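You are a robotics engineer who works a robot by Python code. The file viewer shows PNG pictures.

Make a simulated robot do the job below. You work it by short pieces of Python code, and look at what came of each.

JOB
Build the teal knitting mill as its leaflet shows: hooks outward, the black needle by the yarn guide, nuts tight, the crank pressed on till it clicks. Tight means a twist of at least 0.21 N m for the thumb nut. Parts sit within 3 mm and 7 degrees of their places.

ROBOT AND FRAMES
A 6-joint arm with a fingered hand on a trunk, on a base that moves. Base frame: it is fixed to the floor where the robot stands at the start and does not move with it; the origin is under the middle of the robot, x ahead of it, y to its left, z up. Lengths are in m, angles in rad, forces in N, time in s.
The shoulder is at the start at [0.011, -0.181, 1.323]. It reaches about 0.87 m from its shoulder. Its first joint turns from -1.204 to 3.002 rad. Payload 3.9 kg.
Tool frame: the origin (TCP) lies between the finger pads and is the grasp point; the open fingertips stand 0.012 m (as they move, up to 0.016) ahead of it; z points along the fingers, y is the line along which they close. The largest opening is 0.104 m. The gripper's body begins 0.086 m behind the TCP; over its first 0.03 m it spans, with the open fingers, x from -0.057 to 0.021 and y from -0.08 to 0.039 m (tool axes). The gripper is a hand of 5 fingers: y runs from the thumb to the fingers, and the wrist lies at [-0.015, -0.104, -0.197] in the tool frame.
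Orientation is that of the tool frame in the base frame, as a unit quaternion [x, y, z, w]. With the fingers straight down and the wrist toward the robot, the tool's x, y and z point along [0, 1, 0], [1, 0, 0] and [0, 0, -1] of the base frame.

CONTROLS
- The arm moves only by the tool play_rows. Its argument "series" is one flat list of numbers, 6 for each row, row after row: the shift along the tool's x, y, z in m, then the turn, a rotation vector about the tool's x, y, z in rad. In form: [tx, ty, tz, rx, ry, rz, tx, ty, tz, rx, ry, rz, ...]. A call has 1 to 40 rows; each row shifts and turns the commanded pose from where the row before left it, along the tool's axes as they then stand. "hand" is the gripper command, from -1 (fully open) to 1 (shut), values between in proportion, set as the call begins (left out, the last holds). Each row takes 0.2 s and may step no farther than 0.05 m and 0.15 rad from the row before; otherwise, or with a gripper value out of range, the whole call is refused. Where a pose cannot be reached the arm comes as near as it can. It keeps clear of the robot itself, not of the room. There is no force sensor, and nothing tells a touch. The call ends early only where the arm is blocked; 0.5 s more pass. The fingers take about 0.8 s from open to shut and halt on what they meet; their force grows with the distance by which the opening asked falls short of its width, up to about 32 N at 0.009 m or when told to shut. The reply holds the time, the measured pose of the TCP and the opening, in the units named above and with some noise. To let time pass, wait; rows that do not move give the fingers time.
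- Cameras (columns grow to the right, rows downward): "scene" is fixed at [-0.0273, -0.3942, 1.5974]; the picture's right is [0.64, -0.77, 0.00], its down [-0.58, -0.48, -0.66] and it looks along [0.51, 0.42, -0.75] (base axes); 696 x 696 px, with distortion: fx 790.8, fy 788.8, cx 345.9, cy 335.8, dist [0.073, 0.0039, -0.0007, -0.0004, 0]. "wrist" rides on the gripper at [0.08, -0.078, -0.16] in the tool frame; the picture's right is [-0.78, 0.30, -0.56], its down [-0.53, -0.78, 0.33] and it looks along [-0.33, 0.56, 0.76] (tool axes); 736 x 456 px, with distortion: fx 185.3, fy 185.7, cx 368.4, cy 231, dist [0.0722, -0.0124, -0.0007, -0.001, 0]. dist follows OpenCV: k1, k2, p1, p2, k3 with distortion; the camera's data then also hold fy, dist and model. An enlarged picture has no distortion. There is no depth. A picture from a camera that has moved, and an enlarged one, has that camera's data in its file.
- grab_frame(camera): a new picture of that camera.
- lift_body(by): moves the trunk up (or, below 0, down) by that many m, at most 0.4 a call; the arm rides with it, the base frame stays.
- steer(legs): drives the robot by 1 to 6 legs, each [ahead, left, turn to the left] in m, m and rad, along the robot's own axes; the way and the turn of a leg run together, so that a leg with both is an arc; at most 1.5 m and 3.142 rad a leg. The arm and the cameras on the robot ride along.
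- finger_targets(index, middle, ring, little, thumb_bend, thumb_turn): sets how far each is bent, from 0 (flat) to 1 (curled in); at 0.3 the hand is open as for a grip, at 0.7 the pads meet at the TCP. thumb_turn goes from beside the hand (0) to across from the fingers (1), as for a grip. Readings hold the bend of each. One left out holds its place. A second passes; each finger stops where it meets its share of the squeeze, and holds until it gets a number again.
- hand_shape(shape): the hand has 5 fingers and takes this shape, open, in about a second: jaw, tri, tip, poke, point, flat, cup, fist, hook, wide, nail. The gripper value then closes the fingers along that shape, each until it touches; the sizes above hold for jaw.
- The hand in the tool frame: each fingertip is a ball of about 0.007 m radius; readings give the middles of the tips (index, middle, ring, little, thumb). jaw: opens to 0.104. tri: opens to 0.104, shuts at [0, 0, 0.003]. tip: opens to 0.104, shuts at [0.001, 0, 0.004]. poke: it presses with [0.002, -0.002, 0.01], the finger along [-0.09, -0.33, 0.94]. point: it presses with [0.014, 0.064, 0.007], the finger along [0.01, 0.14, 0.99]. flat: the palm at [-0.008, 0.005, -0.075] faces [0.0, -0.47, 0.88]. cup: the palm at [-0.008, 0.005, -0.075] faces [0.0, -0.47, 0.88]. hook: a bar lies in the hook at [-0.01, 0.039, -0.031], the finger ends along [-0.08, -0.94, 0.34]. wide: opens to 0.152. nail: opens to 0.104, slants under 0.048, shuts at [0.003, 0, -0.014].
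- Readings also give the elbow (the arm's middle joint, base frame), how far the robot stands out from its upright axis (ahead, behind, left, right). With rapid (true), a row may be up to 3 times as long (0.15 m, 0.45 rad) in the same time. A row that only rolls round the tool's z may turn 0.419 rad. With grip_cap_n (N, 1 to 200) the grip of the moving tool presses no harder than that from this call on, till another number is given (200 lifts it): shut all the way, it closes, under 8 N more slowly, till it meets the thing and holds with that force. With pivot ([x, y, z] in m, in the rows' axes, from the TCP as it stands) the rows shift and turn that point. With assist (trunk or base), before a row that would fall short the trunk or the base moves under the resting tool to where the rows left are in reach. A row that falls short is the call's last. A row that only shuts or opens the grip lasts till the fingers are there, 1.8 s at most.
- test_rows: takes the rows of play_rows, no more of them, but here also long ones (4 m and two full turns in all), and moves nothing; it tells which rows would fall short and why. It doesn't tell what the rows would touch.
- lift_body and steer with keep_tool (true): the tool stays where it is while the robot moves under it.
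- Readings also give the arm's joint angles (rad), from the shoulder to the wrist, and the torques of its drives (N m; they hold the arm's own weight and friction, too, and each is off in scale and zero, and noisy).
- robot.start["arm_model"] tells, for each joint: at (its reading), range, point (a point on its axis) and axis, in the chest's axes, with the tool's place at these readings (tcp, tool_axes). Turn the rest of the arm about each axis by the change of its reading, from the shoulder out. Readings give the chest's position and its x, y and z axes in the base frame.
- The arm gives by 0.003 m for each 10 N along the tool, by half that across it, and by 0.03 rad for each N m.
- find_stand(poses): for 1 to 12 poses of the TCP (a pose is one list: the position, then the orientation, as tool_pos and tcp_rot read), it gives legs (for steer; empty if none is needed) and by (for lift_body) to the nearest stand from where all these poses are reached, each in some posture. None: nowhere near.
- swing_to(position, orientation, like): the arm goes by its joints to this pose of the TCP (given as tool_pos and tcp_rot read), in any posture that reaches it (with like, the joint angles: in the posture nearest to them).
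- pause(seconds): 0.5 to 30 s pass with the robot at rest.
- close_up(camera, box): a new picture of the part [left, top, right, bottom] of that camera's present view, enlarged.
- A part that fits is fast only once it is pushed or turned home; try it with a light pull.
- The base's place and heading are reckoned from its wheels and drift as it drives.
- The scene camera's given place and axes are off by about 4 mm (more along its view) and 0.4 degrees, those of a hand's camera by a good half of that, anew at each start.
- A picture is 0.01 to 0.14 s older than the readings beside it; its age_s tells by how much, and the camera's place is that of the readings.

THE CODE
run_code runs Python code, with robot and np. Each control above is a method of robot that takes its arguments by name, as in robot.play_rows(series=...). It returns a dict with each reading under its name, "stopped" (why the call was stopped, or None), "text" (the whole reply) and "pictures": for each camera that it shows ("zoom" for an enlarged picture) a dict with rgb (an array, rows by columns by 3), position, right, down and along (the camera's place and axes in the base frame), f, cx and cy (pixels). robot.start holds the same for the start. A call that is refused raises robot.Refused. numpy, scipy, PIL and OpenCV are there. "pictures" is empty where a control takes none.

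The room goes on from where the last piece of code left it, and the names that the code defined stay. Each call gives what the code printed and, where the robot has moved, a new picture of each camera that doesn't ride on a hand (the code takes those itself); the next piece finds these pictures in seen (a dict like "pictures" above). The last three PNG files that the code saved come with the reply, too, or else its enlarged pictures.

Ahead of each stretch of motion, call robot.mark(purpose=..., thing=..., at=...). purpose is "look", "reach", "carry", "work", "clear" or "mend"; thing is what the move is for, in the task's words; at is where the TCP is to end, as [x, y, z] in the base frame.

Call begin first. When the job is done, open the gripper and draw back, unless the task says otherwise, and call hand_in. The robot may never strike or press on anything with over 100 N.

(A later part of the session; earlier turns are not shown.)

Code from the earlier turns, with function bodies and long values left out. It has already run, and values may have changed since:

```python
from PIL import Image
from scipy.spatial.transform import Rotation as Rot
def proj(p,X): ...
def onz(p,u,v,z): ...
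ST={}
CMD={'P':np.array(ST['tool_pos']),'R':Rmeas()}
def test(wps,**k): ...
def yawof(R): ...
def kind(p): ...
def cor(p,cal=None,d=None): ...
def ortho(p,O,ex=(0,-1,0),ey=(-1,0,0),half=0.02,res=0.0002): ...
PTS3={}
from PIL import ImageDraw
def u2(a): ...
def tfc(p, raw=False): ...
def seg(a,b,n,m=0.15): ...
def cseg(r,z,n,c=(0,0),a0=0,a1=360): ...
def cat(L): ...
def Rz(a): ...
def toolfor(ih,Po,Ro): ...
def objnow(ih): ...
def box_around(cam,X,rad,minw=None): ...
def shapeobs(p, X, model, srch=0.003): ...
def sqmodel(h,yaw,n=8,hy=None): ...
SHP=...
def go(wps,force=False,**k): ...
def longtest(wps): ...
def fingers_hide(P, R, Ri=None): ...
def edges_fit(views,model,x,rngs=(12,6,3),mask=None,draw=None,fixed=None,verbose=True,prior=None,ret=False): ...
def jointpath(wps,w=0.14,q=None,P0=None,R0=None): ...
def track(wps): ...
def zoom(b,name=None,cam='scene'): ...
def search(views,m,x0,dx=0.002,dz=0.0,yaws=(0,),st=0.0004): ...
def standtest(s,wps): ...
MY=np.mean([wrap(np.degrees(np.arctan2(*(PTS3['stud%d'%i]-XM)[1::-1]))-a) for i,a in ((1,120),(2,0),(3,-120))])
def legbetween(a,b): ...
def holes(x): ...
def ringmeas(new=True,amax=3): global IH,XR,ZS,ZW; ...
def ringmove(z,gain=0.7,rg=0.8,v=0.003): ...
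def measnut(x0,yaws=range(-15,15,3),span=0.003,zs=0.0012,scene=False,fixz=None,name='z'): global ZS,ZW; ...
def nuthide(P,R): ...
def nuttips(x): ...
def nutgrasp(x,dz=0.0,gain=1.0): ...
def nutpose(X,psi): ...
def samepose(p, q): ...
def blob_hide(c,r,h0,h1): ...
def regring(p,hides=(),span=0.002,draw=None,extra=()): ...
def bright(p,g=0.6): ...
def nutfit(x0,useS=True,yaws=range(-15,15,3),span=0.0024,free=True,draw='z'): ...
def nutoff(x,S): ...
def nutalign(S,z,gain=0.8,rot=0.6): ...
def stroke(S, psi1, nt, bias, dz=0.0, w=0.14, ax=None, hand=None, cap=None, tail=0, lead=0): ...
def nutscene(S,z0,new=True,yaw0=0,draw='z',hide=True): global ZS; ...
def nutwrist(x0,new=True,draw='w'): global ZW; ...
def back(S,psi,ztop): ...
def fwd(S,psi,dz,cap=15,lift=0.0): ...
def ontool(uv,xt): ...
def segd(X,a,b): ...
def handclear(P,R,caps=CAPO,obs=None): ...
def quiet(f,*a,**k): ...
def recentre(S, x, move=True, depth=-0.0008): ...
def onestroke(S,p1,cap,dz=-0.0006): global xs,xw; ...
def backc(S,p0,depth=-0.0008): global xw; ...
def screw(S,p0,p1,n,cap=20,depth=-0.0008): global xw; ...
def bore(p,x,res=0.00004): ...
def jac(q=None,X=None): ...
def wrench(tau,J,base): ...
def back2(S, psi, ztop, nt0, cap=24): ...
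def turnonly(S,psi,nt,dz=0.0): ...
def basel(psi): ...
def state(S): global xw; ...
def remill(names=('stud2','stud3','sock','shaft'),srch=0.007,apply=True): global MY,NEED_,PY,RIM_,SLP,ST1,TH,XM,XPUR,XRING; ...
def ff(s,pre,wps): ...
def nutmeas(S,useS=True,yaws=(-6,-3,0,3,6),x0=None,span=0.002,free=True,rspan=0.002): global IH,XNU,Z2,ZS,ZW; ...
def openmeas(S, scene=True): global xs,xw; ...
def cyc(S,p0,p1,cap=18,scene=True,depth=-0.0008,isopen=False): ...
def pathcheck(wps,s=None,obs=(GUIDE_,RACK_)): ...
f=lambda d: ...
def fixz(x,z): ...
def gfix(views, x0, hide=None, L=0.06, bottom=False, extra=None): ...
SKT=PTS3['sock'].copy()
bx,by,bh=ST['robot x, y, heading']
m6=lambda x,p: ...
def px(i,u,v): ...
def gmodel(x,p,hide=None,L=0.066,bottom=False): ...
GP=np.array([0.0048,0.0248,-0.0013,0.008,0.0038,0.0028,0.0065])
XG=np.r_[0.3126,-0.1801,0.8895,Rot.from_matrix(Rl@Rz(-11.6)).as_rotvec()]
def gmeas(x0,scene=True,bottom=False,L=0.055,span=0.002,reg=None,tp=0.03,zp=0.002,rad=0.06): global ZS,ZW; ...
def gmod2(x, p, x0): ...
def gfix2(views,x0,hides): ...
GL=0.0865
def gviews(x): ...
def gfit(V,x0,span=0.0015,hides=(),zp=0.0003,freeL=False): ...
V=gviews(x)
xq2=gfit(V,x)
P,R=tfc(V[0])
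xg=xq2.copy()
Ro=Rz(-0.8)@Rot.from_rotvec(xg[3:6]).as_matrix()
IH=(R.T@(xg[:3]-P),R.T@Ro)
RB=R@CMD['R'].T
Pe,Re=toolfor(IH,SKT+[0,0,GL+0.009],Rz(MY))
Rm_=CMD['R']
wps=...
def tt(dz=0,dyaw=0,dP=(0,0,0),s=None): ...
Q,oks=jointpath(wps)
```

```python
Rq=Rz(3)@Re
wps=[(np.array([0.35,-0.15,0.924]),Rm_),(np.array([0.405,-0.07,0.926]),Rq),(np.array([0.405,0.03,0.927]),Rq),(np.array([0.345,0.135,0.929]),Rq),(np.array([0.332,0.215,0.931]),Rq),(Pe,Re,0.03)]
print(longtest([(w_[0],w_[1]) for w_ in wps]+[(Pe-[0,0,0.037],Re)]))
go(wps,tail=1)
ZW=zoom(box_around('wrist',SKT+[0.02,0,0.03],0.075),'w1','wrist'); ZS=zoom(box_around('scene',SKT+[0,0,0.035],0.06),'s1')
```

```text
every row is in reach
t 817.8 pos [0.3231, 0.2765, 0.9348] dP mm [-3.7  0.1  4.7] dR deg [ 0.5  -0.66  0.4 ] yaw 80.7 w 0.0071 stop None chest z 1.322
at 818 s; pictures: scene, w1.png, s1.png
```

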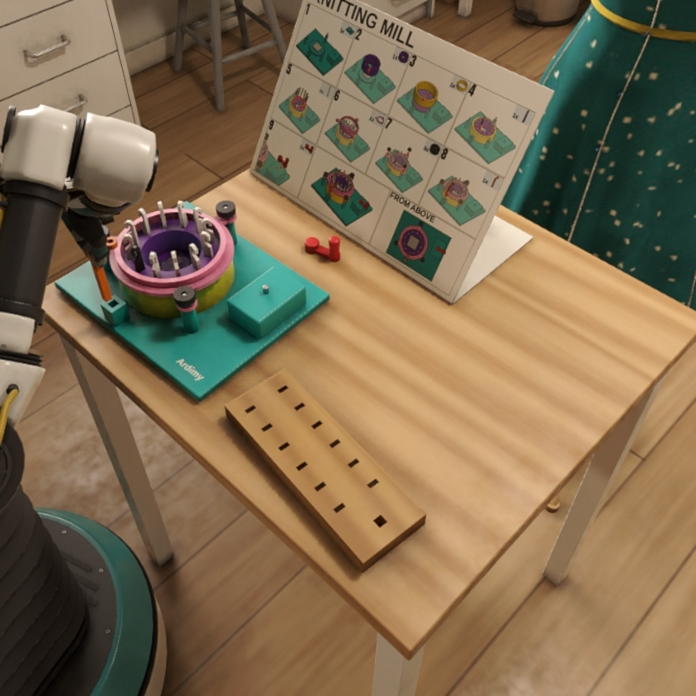

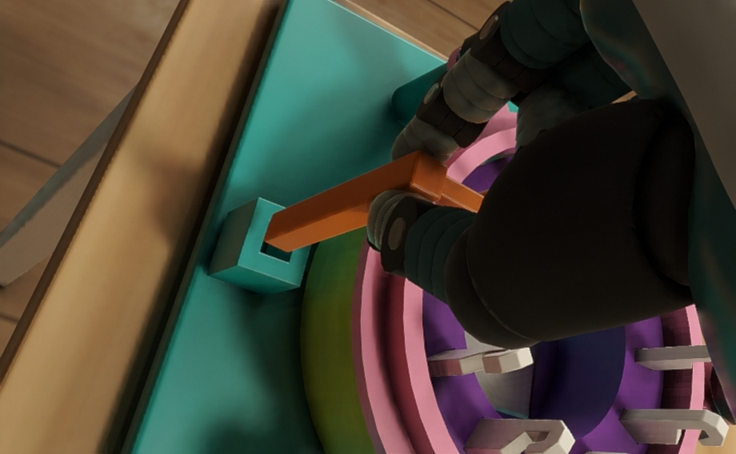

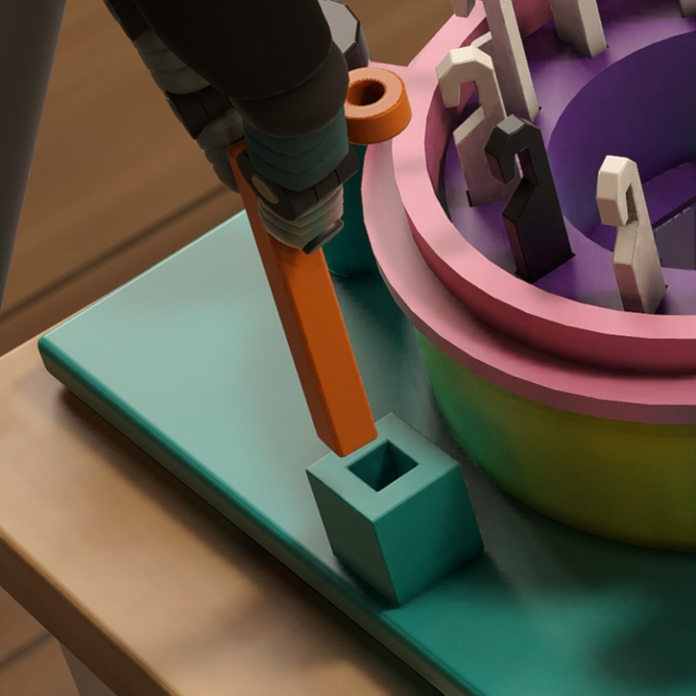

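```python
remill(('sock','shaft'),srch=0.003,apply=False)
print(SHP['sock'][0].round(4)[::4], len(SHP['sock'][0]))
a=ortho(ZS,SKT,half=0.02,res=0.00006); b=ortho(bright(ZW),SKT,half=0.02,res=0.00006)
out=[]
for im in (a,b):
    I=Image.fromarray(im); d=ImageDraw.Draw(I); c=(im.shape[0]-1)/2
    for q in np.vstack([sqmodel(0.0056,MY,10)[0],sqmodel(0.0125,MY,14)[0]]): u=c-q[1]/0.00006; v=c-q[0]/0.00006; d.ellipse([u-1,v-1,u+1,v+1],fill=(255,0,0))
    out.append(np.array(I))
Image.fromarray(np.hstack(out)).save('o.png')
```

```text
sock [-0.15  0.39  0.  ] 0.046
shaft [ 0.24 -0.64  0.  ] 0.078
turn -0.12 deg, centre shift [ 0.19 -0.2  -0.  ] res [[0.35, -0.37], [-0.35, 0.37]]
[[ 0.0047  0.0054  0.    ]
 [-0.0004  0.0056  0.    ]
 [-0.0054  0.0047  0.    ]
 [-0.0056 -0.0004  0.    ]
 [-0.0047 -0.0054  0.    ]
 [ 0.0004 -0.0056  0.    ]
 [ 0.0054 -0.0047  0.    ]
 [ 0.0056  0.0004  0.    ]] 32
at 818 s; pictures: o.png
```

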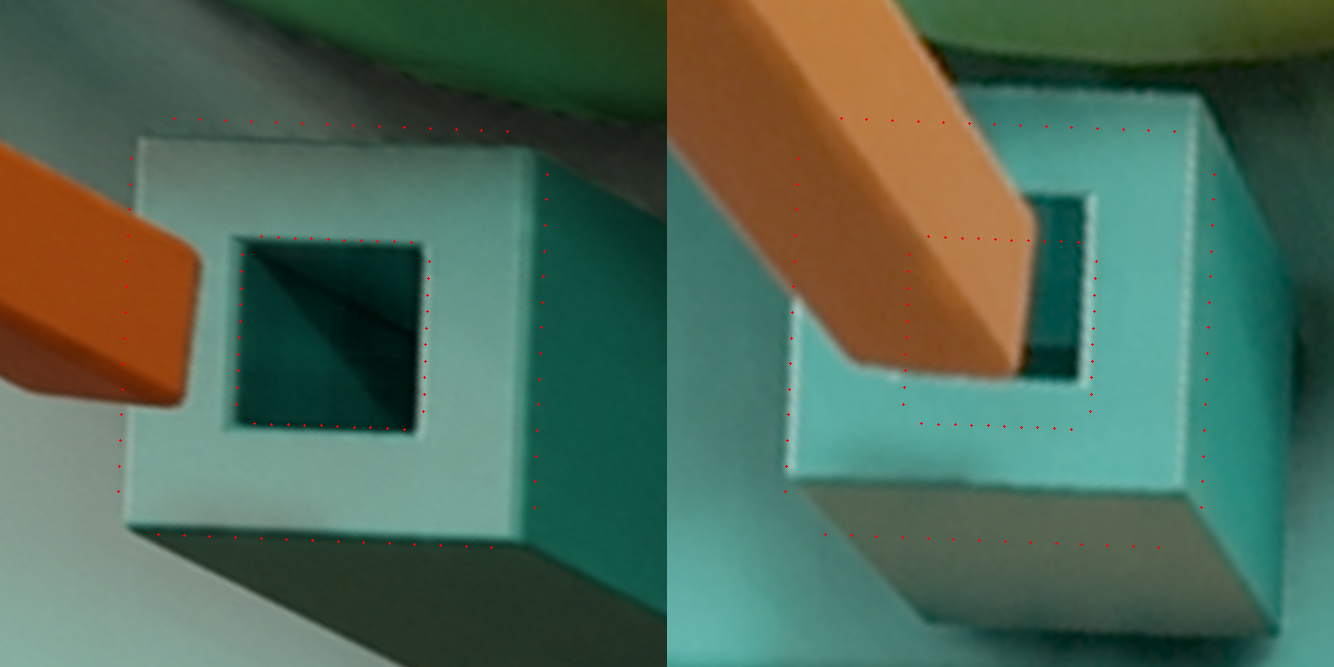

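```python
SKT=np.array([0.32665,0.2775,0.8411]); PTS3['sock']=SKT.copy()
def sockedges():
    X,T=cat([sqmodel(0.01185,MY,24),sqmodel(0.00575,MY,12)]); return X+SKT,T
def posthide(x):
    R=Rot.from_rotvec(x[3:6]).as_matrix(); a=x[:3]; b=x[:3]-R[:,2]*GL
    def h(q,X):
        d=q['position']-X; d/=np.linalg.norm(d,axis=1)[:,None]; s=np.arange(0.001,0.15,0.001); Q=(X[:,None]+s[None,:,None]*d[:,None]-a)@R
        return ((np.abs(Q[...,0])<0.0062)&(np.abs(Q[...,1])<0.0062)&(Q[...,2]<0.001)&(Q[...,2]>-GL-0.001)).any(1)
    return h
def regsock(p,x,span=0.004,draw=None):
    p.pop('d',None); hs=[fingers_hide(*tfc(p)),posthide(x)]; X,T=sockedges(); v=~np.any([h(cor(p),X) for h in hs],0); X,T=X[v],T[v]
    q=bright(p); C=cor(p)['position']; M=(X-C,T); m=lambda x,q:M
    x1=search([q],m,np.r_[C,0,0,0],span,0.0,(0,),st=0.0003)
    x2,fr=edges_fit([q],m,x1,rngs=(4,2.5,2),fixed=[2,3,4,5],verbose=False,ret=True,draw=draw)
    p['d']=np.r_[C-x2[:3],0,0,0]; print('regsock',(p['d'][:2]*1e3).round(2),round(fr[0],2),len(X)); return p['d']
def gmod3(x,p,x0):
    X,T=gmod2(x,p,x0)
    if kind(p)=='s' or p['position'][2]>1.4:
        R=Rot.from_rotvec(x0[3:6]).as_matrix(); c=R.T@(cor(p)['position']-x0[:3]); h,ex,ez,er,br,aw,et=GP; ce=np.degrees(np.arctan2(c[1],c[0]-0.024))
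        def ring(r,z,a0,a1,n,skip=True):
            X,T=cseg(r,z,n,(ex,0),a0,a1); k=np.cos(np.radians(np.linspace(a0,a1,n,endpoint=False)))>-0.5 if skip else np.ones(n,bool); return X[k],T[k]
        X,T=cat([(X,T),ring(er,ez,ce+100,ce+260,20),ring(er,ez-et,ce-70,ce+70,16),ring(br,ez,ce-75,ce+75,10,False)])
    return X,T
def gfix3(views,x0,hides):
    msk={}; R=Rot.from_rotvec(x0[3:6]).as_matrix()
    for p in views:
        q=cor(p); X,T=gmod3(x0,q,x0); Wd=x0[:3]+X@R.T; v=Wd[:,2]>SKT[2]+0.0008
        for h in hides: v&=~h(q,Wd)
        uv=proj(q,Wd); H,W_=q['rgb'].shape[:2]; v&=(uv[:,0]>8)&(uv[:,0]<W_-8)&(uv[:,1]>8)&(uv[:,1]<H-8); msk[id(q['rgb'])]=v
    def m(x,p):
        X,T=gmod3(x if len(x)>6 else np.r_[x,x0[6:]],p,x0); v=msk[id(p['rgb'])]; return X[v],T[v]
    return m
def gmeas(freeL=False,span=0.0015):
    global ZW,ZS,XG,IH
    xc=objnow(IH); ZW=zoom(box_around('wrist',xc[:3]-[0,0,0.035],0.02),None,'wrist'); ZS=zoom(box_around('scene',xc[:3]-[-0.005,0,0.04],0.04),None)
    P,R=tfc(ZW); x0=np.r_[P+R@IH[0],Rot.from_matrix(R@IH[1]).as_rotvec()]
    regsock(ZW,x0); P,R=tfc(ZW); x0=np.r_[P+R@IH[0],x0[3:6],GL,0.0049]
    V=[bright(ZW),ZS]; m=gfix3(V,x0,[fingers_hide(P,R)])
    x1=search(V,m,x0,span,0.0016,(0,),st=0.0004); m=gfix3(V,x1,[fingers_hide(P,R)])
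    x=edges_fit(V,m,x1,rngs=(8,5,3,2),draw='g',prior=lambda x:np.r_[(x[2]-x0[2])/0.003,(x[7]-0.0049)/0.0003,(x[6]-GL)/(0.005 if freeL else 0.0001)])
    Ro=Rot.from_rotvec(x[3:6]).as_matrix(); XG=x; b=x[:3]-Ro[:,2]*x[6]
    print('top in tool',(R.T@(x[:3]-P)*1e3).round(1),'foot-socket',((b-SKT)*1e3).round(2),'top-socket',((x[:3]-SKT)*1e3).round(2),'tool-cmd',((P-CMD['P'])*1e3).round(1))
    IH=(R.T@(x[:3]-P),R.T@Ro); return x
x=gmeas(True)
```

```text
regsock [-3.12 -0.02] 0.91 98
pos [0.3216 0.2772 0.9394] yaw -3.83 tilt(x,y) [0.95 0.9 ] [0.0833 0.0048] ['153/165 med 0.26', '138/148 med 0.27']
top in tool [ 0.4  0.9 -6.9] foot-socket [-6.46 -1.6  15.01] top-socket [-5.08 -0.3  98.26] tool-cmd [-4.9  0.1  2.4]
at 818 s; pictures: g0.png, g1.png
```

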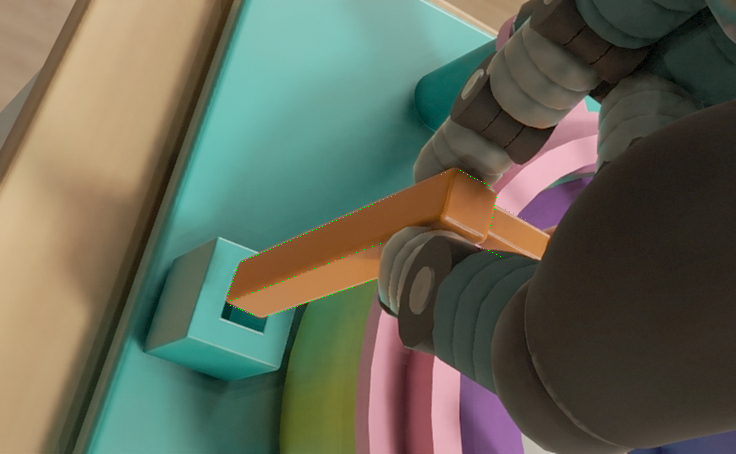

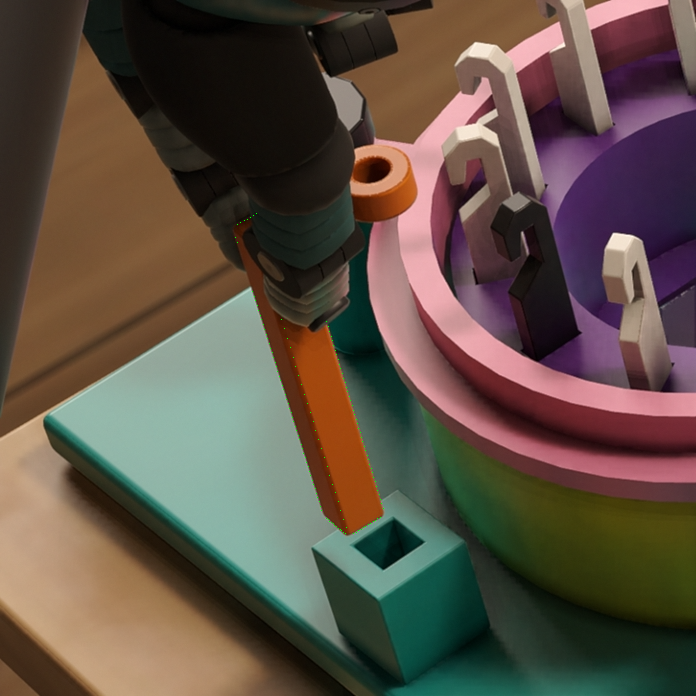

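```python
GL=0.0835
def gmove(z,gain=1.0,rot=1.0,v=0.005,off=(0,0),tail=1):
    # move the guide's foot to height z over the socket's mouth, upright
    P,R=tfc(ZW); Ro=Rot.from_rotvec(XG[3:6]).as_matrix(); b=XG[:3]-Ro[:,2]*GL
    dR=Rot.from_rotvec(Rot.from_matrix(Rz(MY)@Ro.T).as_rotvec()*rot).as_matrix(); b1=b+gain*(SKT+np.r_[off,0]-b); b1[2]=SKT[2]+z
    P1=b1+dR@(P-b); CMD['P']=P.copy(); return go([(P1,dR@CMD['R'],v)],ease=False,tail=tail)
gmove(0.003,gain=0.95,v=0.007)
x=gmeas(True)
```

```text
t 818.6 pos [0.3269, 0.2757, 0.9207] dP mm [ 0.1 -1.1  0. ] dR deg [ 0.56 -0.61  0.32] yaw 82.3 w 0.0071 stop None chest z 1.322
regsock [0.03 0.08] 0.85 81
pos [0.3265 0.2779 0.9266] yaw -1.55 tilt(x,y) [ 0.14 -0.01] [0.0838 0.0048] ['144/153 med 0.24', '136/138 med 0.25']
top in tool [ 0.4  0.8 -6.6] foot-socket [-0.32  0.42  1.74] top-socket [-0.12  0.41 85.55] tool-cmd [ 0.2  0.5 -0.6]
at 819 s; pictures: scene, g0.png, g1.png
```

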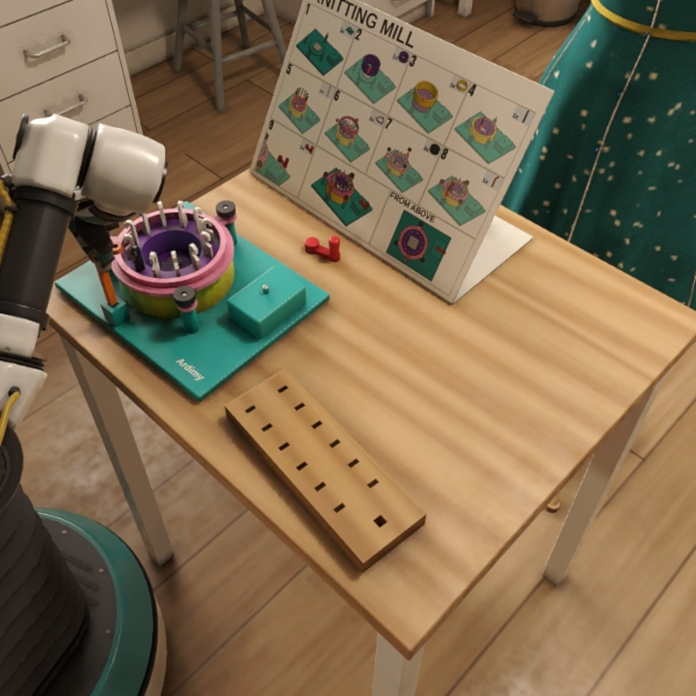

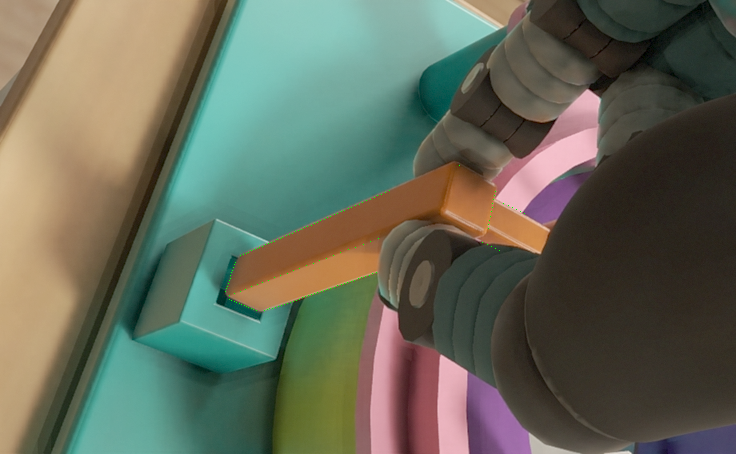

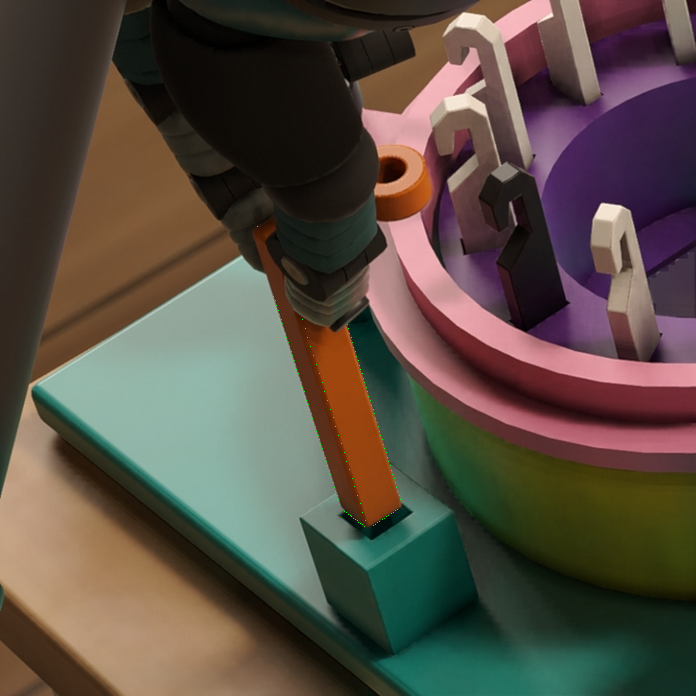

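```python
GL=0.0837; tq0=np.array(ST['joint torques'])
gmove(-0.008,gain=0.8,rot=0.5,v=0.0035)
x=gmeas(); print(wrench(np.array(ST['joint torques']),jac(),tq0)[0])
```

```text
t 819.6 pos [0.3281, 0.2762, 0.9106] dP mm [ 0.9 -0.8  0.4] dR deg [ 0.32 -0.75  0.15] yaw 81.9 w 0.0071 stop None chest z 1.322
regsock [-2.11  0.95] 0.98 86
pos [0.3262 0.2774 0.917 ] yaw -2.14 tilt(x,y) [-0.32  0.09] [0.0837 0.0048] ['106/114 med 0.22', '90/99 med 0.23']
top in tool [ 0.4  0.8 -6.6] foot-socket [ 0.06 -0.19 -7.81] top-socket [-0.41 -0.05 75.89] tool-cmd [-0.4 -0.1  0.2]
[ 0.0408  0.1296  0.0474 -0.0035 -0.0042  0.0231]
at 820 s; pictures: scene, g0.png, g1.png
```

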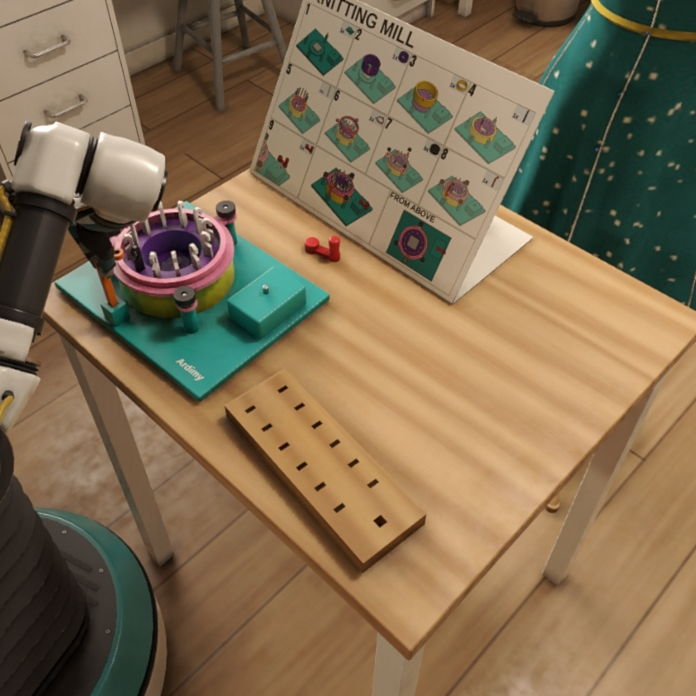

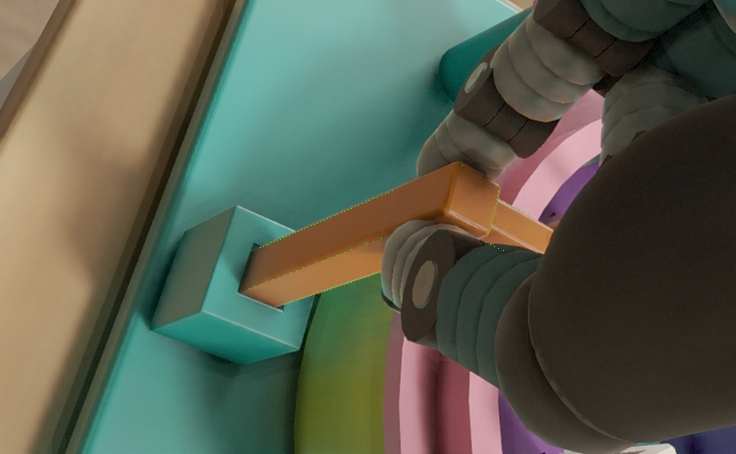

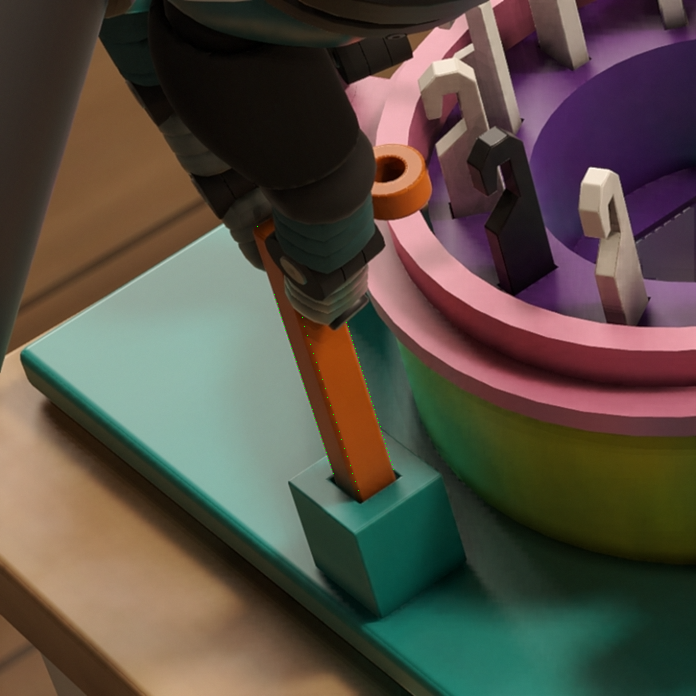

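```python
gmove(-0.0245,gain=0.5,rot=0.5,v=0.004)
x=gmeas(); print(wrench(np.array(ST['joint torques']),jac(),tq0)[0],ST['fingertips'])
```

```text
t 821.2 pos [0.3293, 0.2743, 0.8948] dP mm [ 2.3 -2.6  1.1] dR deg [ 0.28 -0.91  0.15] yaw 81.9 w 0.0071 stop None chest z 1.322
regsock [-1.67  0.84] 0.97 88
pos [0.3264 0.276  0.9024] yaw -2.17 tilt(x,y) [-0.27 -1.02] [0.0837 0.0048] ['83/99 med 0.19', '72/81 med 0.29']
top in tool [ 1.2 -0.2 -8.4] foot-socket [  0.18   0.03 -22.4 ] top-socket [-0.22 -1.47 61.29] tool-cmd [ 0.9 -0.6  0.3]
[ 0.1623  0.2524  0.0442  0.014  -0.0017  0.0258] [[0.0005, 0.0086, 0.004], [-0.0079, -0.0009, -0.0586], [-0.0252, -0.0041, -0.0658], [-0.0371, -0.0056, -0.071], [0.0007, -0.0098, 0.0019]]
at 821 s; pictures: scene, g0.png, g1.png
```

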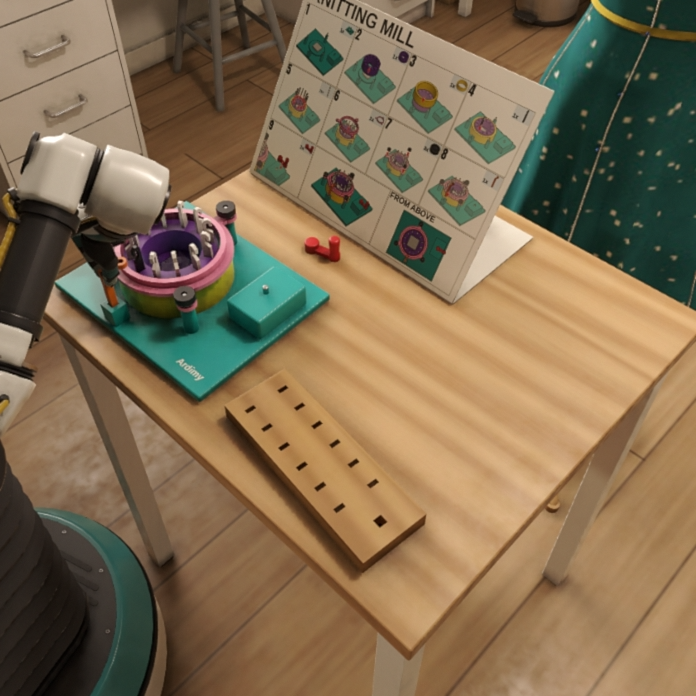

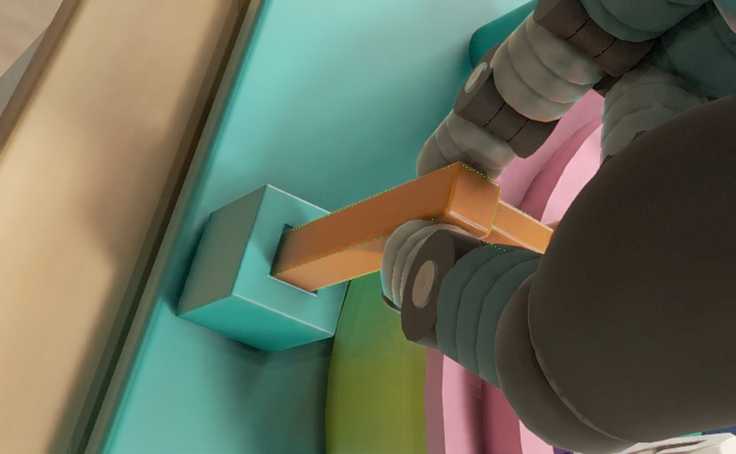

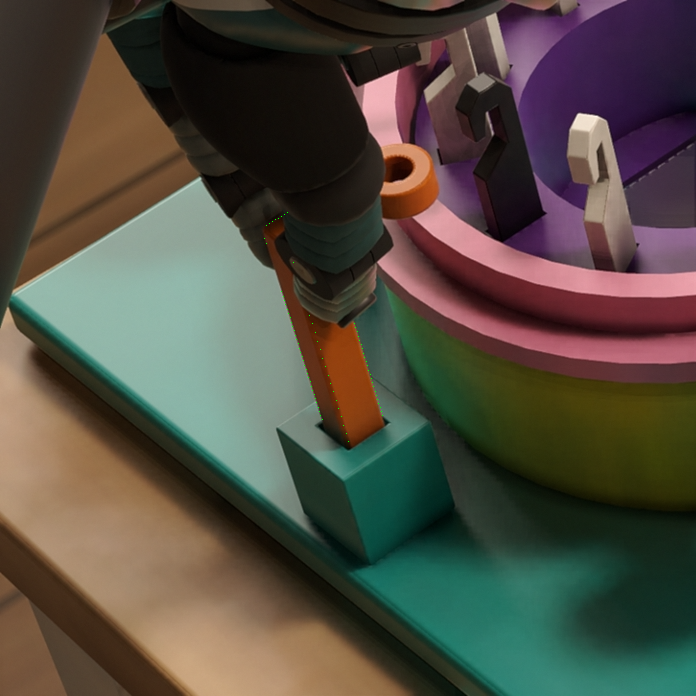

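```python
IH=(np.array([0.0004,0.0008,-0.0066]),IH[1]); tq1=np.array(ST['joint torques'])
go([(CMD['P']+[-0.0003,0.0005,-0.003],None,0.002)],ease=False,tail=1)
print(wrench(np.array(ST['joint torques']),jac(),tq1)[0],ST['fingertips'])
x=gmeas(span=0.0008)
```

```text
t 821.9 pos [0.3284, 0.2772, 0.8935] dP mm [ 1.7 -0.2  2.8] dR deg [ 0.16 -1.02  0.15] yaw 81.9 w 0.0072 stop None chest z 1.3219
[-0.5431  0.5466 -3.9999  0.0003 -0.0338 -0.0005] [[0.0005, 0.0074, 0.0038], [-0.0079, -0.0009, -0.0586], [-0.0252, -0.0041, -0.0658], [-0.0371, -0.0056, -0.071], [0.0007, -0.0098, 0.0019]]
regsock [-0.6   1.12] 1.0 96
pos [0.3269 0.2777 0.9011] yaw -2.52 tilt(x,y) [0.24 0.28] [0.0837 0.0048] ['80/97 med 0.24', '68/74 med 0.24']
top in tool [ 0.8  0.3 -8.4] foot-socket [ -0.13  -0.21 -23.71] top-socket [ 0.22  0.2  59.99] tool-cmd [1.3 0.2 2. ]
at 822 s; pictures: scene, g0.png, g1.png
```

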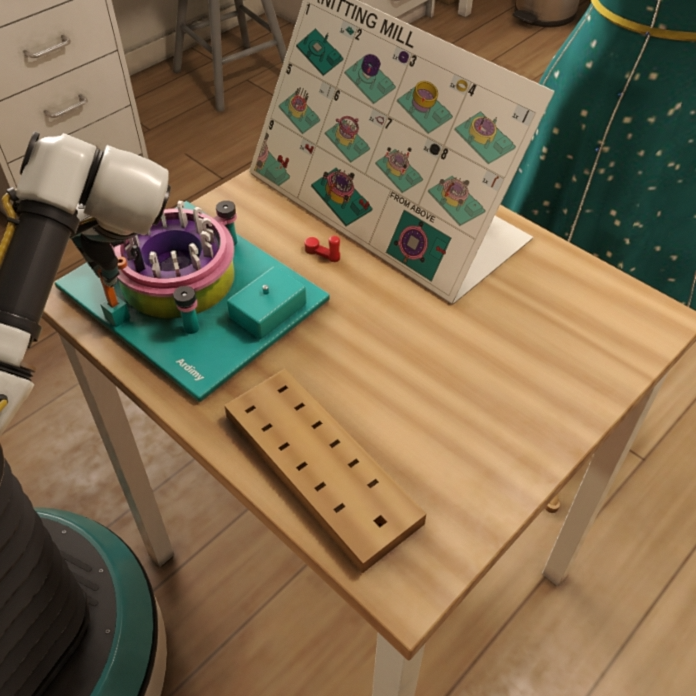

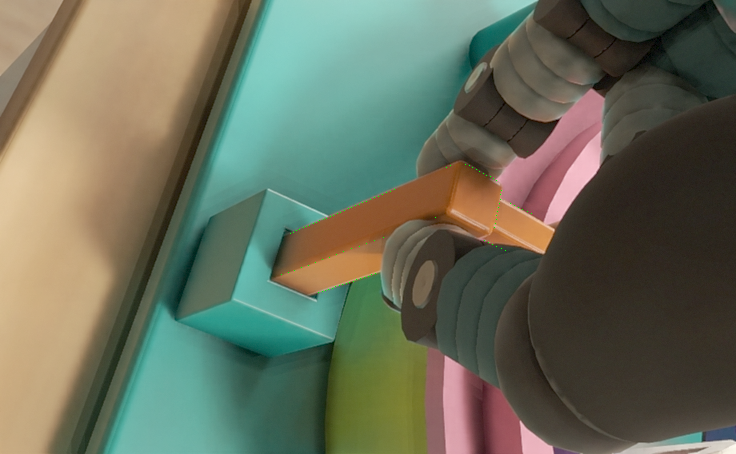

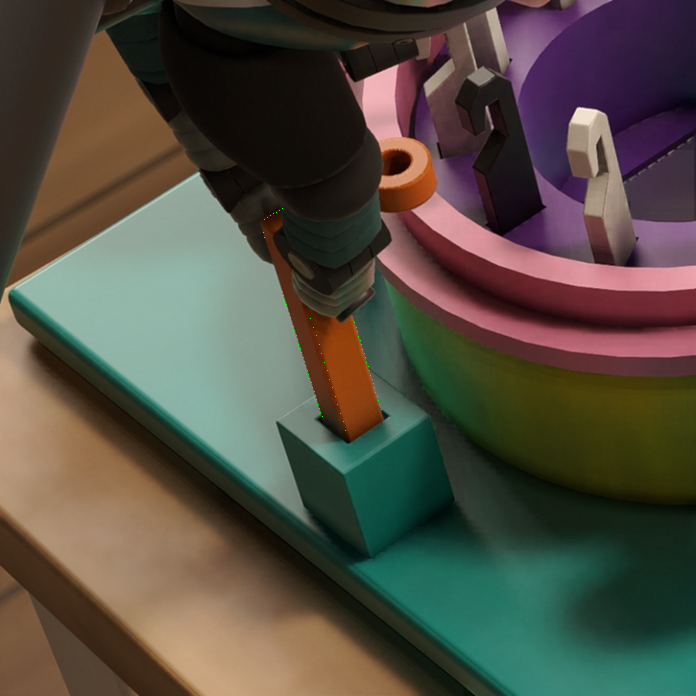

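```python
robot.mark(purpose='work',thing='yarn guide',at=[float(v) for v in CMD['P']-[0,0,0.002]])
ZSa=ZS; bxg=box_around('scene',SKT+[0.01,0,0.035],0.03); Za=zoom(bxg,None)
go([(CMD['P']+[0,0,-0.0025],None,0.002)],ease=False,tail=1)
print(wrench(np.array(ST['joint torques']),jac(),tq1)[0],ST['fingertips'])
Zb=zoom(bxg,None)
def eyepos(p,c,r=0.0):
    M=cseg(0.0038,0,24); uv,sh,q=shapeobs(p,c,M,0.003); return c+sh,q
c=SKT+0.0248*u2(MY)+[0,0,0.0587]
print(eyepos(Za,c),eyepos(Zb,c))
Image.fromarray(np.hstack([Za['rgb'],Zb['rgb']])).save('o.png')
```

```text
t 822.6 pos [0.3288, 0.2767, 0.8938] dP mm [ 2.1 -0.7  5.6] dR deg [ 0.4  -0.81  0.27] yaw 82.0 w 0.0072 stop None chest z 1.3219
[-0.5584  1.633  -7.898  -0.0055  0.0083 -0.0505] [[0.0004, 0.008, 0.0031], [-0.0079, -0.0009, -0.0586], [-0.0252, -0.0041, -0.0658], [-0.0371, -0.0056, -0.071], [0.0007, -0.0098, 0.0019]]
(array([0.3526, 0.2761, 0.8998]), 0.060116819176459904) (array([0.3528, 0.2767, 0.8998]), 0.047179390885319)
at 823 s; pictures: scene, o.png
```

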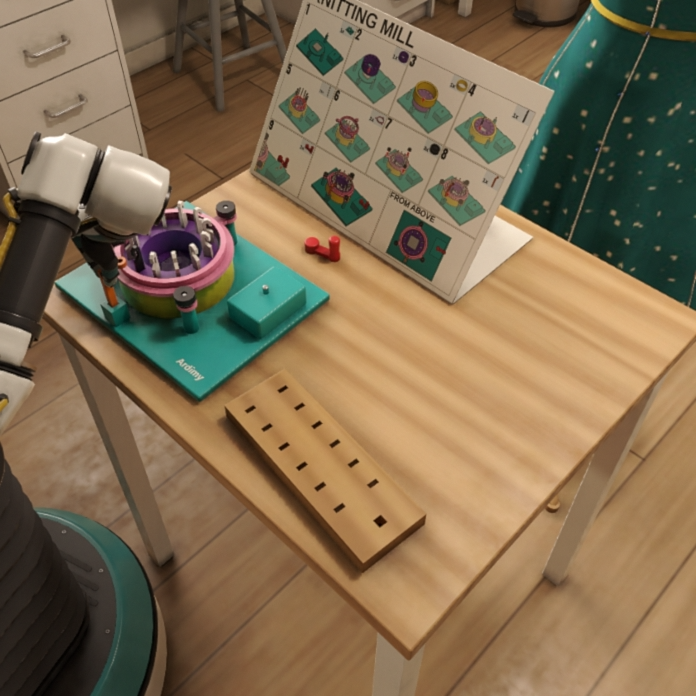

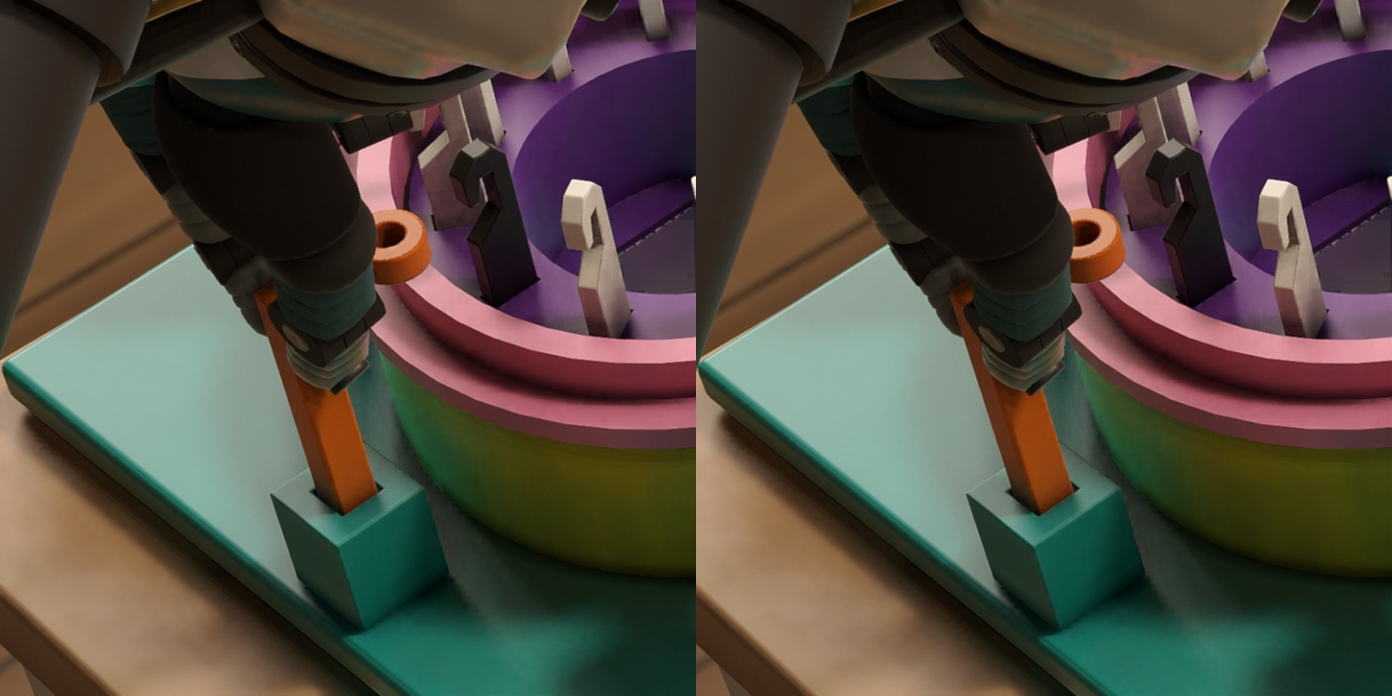

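```python
ZC=zoom(box_around('scene',[0.606,0.16,0.815],0.04),'c1'); ZH_=zoom(box_around('scene',PTS3['shaft'],0.03),'c2')
ZL=zoom([240,130,356,246],'c3')
print(PTS3['shaft'],SHP['shaft'][0][:2])
```

```text
[0.4639 0.1335 0.8598] [[0.0027 0.     0.    ]
 [0.0027 0.0005 0.    ]]
at 823 s; pictures: c1.png, c2.png, c3.png
```

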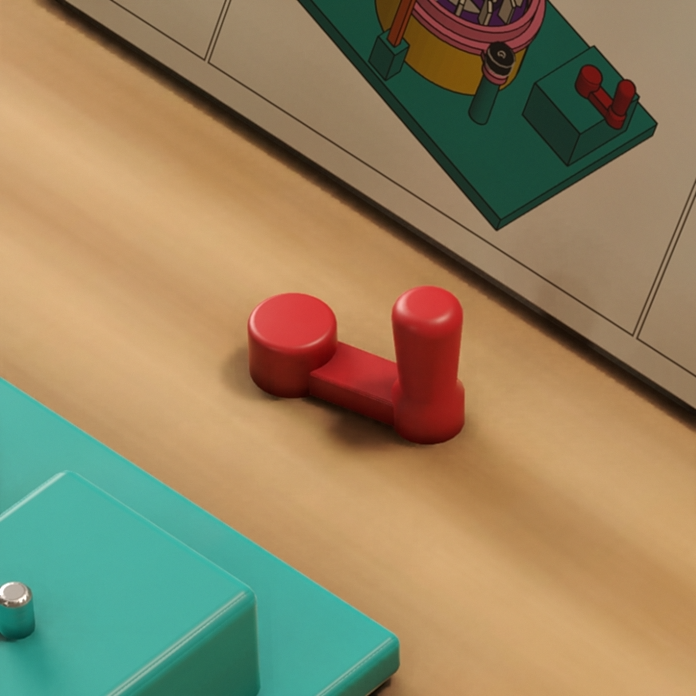

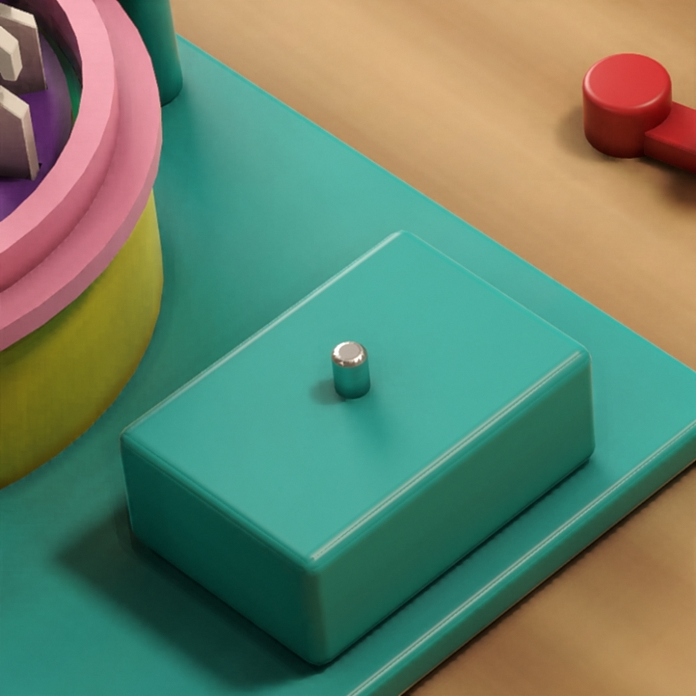

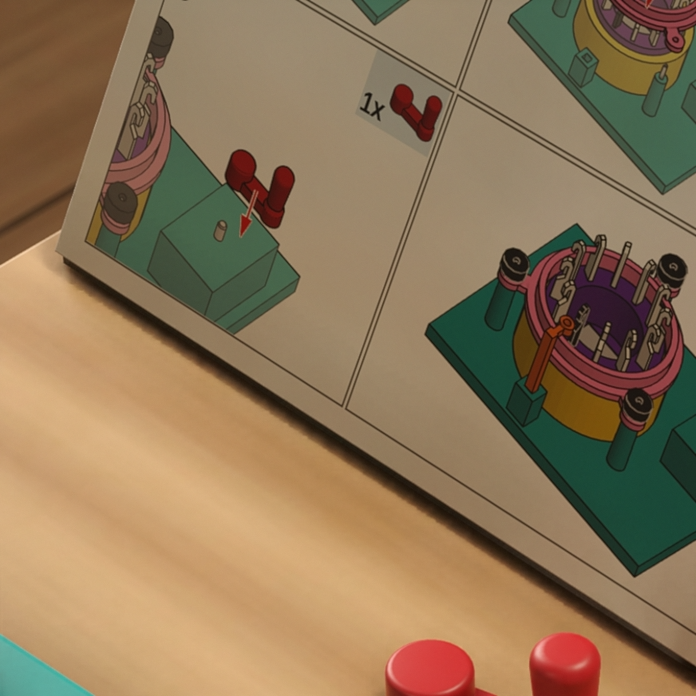

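```python
def cylsil(cx,r,z0,z1,ft,fb,c,top=True,bot=True,sides=True,nt=22,ns=8,rb=None,zs=None):
    d=c-np.array([cx,0,0.5*(z0+z1)]); ce=np.arctan2(d[1],d[0]); rb=r if rb is None else rb; L=[]
    def rim(ph,rr,zc,f):
        u=np.c_[np.cos(ph),np.sin(ph)]; th=np.arctan2(-(u@d[:2]),d[2]); X=np.c_[cx+(rr-f+f*np.cos(th))*u[:,0],(rr-f+f*np.cos(th))*u[:,1],zc+f*np.sin(th)]; T=np.gradient(X,axis=0); return X,T/np.linalg.norm(T,axis=1)[:,None]
    if top: L.append(rim(ce+np.radians(np.linspace(95,265,nt)),r,z1-ft,ft))
    if bot: L.append(rim(ce+np.radians(np.linspace(-82,82,nt)),rb,z0+fb,fb))
    if sides:
        for s in (1,-1):
            u=np.array([np.cos(ce+s*np.pi/2),np.sin(ce+s*np.pi/2)]); L.append(seg([cx+rb*u[0],rb*u[1],(z0+fb if zs is None else zs)],[cx+r*u[0],r*u[1],z1-ft],ns,0.08))
    return cat(L)
# hub r, hub h, L, handle r, handle top, boss r, arm z0, arm z1, arm half width, handle fillet
CP=np.array([0.0105,0.0175,0.040,0.0075,0.044,0.008,0.002,0.011,0.006,0.004])
def cmodel(x,p,x0):
    r,h,L,r2,h2,r3,a0,a1,aw,f2=x[6:16] if len(x)>6 else CP
    R=Rot.from_rotvec(x0[3:6]).as_matrix(); c=R.T@(cor(p)['position']-x0[:3]); s=np.sign(c[1])
    return cat([cylsil(0,r,0,h,0.0015,0.001,c),cylsil(L,r2,a1+0.006,h2,f2,0,c,bot=False,ns=12,rb=r2*0.92),cylsil(L,r3,a0,a1,0.001,0.001,c,top=False,ns=4),
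        seg([0.012,-s*(aw-0.0003),a1-0.0003],[L-0.009,-s*(aw-0.0003),a1-0.0003],10,0),seg([0.012,s*(aw-0.0003),a0+0.0003],[L-0.009,s*(aw-0.0003),a0+0.0003],10,0)])
def cself(x0):
    r,h,L,r2,h2,r3,a0,a1,aw,f2=x0[6:16] if len(x0)>6 else CP; R=Rot.from_rotvec(x0[3:6]).as_matrix(); g=0.0006
    def hd(q,X):
        d=q['position']-X; d/=np.linalg.norm(d,axis=1)[:,None]; s=np.arange(-0.04,0.06,0.0007); Q=(X[:,None]+s[None,:,None]*d[:,None]-x0[:3])@R; z=Q[...,2]
        o=((np.hypot(Q[...,0],Q[...,1])<r-g)&(z>g+0.0004)&(z<h-g-0.0006))|((np.hypot(Q[...,0]-L,Q[...,1])<r2*0.92-g)&(z>a0+g)&(z<h2-0.003))|((np.hypot(Q[...,0]-L,Q[...,1])<r3-g)&(z>a0+g+0.0004)&(z<a1-g))|((Q[...,0]>0)&(Q[...,0]<L)&(np.abs(Q[...,1])<aw-g)&(z>a0+g)&(z<a1-g))
        return o.any(1)
    return hd
def cfix(views,x0,hides=()):
    msk={}; R=Rot.from_rotvec(x0[3:6]).as_matrix()
    for p in views:
        q=cor(p); X,T=cmodel(x0,q,x0); Wd=x0[:3]+X@R.T; v=~cself(x0)(q,Wd)
        for h in hides: v&=~h(q,Wd)
        uv=proj(q,Wd); H,W_=q['rgb'].shape[:2]; v&=(uv[:,0]>8)&(uv[:,0]<W_-8)&(uv[:,1]>8)&(uv[:,1]<H-8); msk[id(q['rgb'])]=v
    def m(x,p):
        X,T=cmodel(x,p,x0); v=msk[id(p['rgb'])]; return X[v],T[v]
    return m
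x0=np.r_[0.6045,0.177,0.799,0,0,np.radians(-85),CP]
for it in range(2):
    m=cfix([ZC],x0); x0=edges_fit([ZC],m,x0,rngs=(14,8,5,3,2) if it==0 else (4,3,2),draw='c',prior=lambda x:np.r_[(x[2]-0.799)/0.0001,x[3:5]/0.03,(x[6:]-CP)/0.003])
XC=x0.copy()
I=Image.open('c0.png'); I.crop((220,250,500,470)).resize((1120,880),Image.NEAREST).save('cc.png')
for uv in ((120,38),(300,158),(500,288),(680,402)): print(onz(cor(ZC),*uv,0.799))
```

```text
pos [0.6049 0.1776 0.799 ] yaw -79.20 tilt(x,y) [ 0.37 -0.38] [0.0109 0.0164 0.038  0.0082 0.04   0.009  0.0006 0.0094 0.0064 0.0053] ['124/137 med 0.23']
pos [0.6048 0.1776 0.799 ] yaw -79.20 tilt(x,y) [ 0.5  -0.25] [0.0108 0.0166 0.038  0.0082 0.04   0.009  0.0005 0.0096 0.0064 0.0053] ['123/135 med 0.24']
[0.6722 0.2973 0.799 ]
[0.6662 0.2288 0.799 ]
[0.6608 0.1575 0.799 ]
[0.657  0.0971 0.799 ]
at 823 s; pictures: c0.png, cc.png
```

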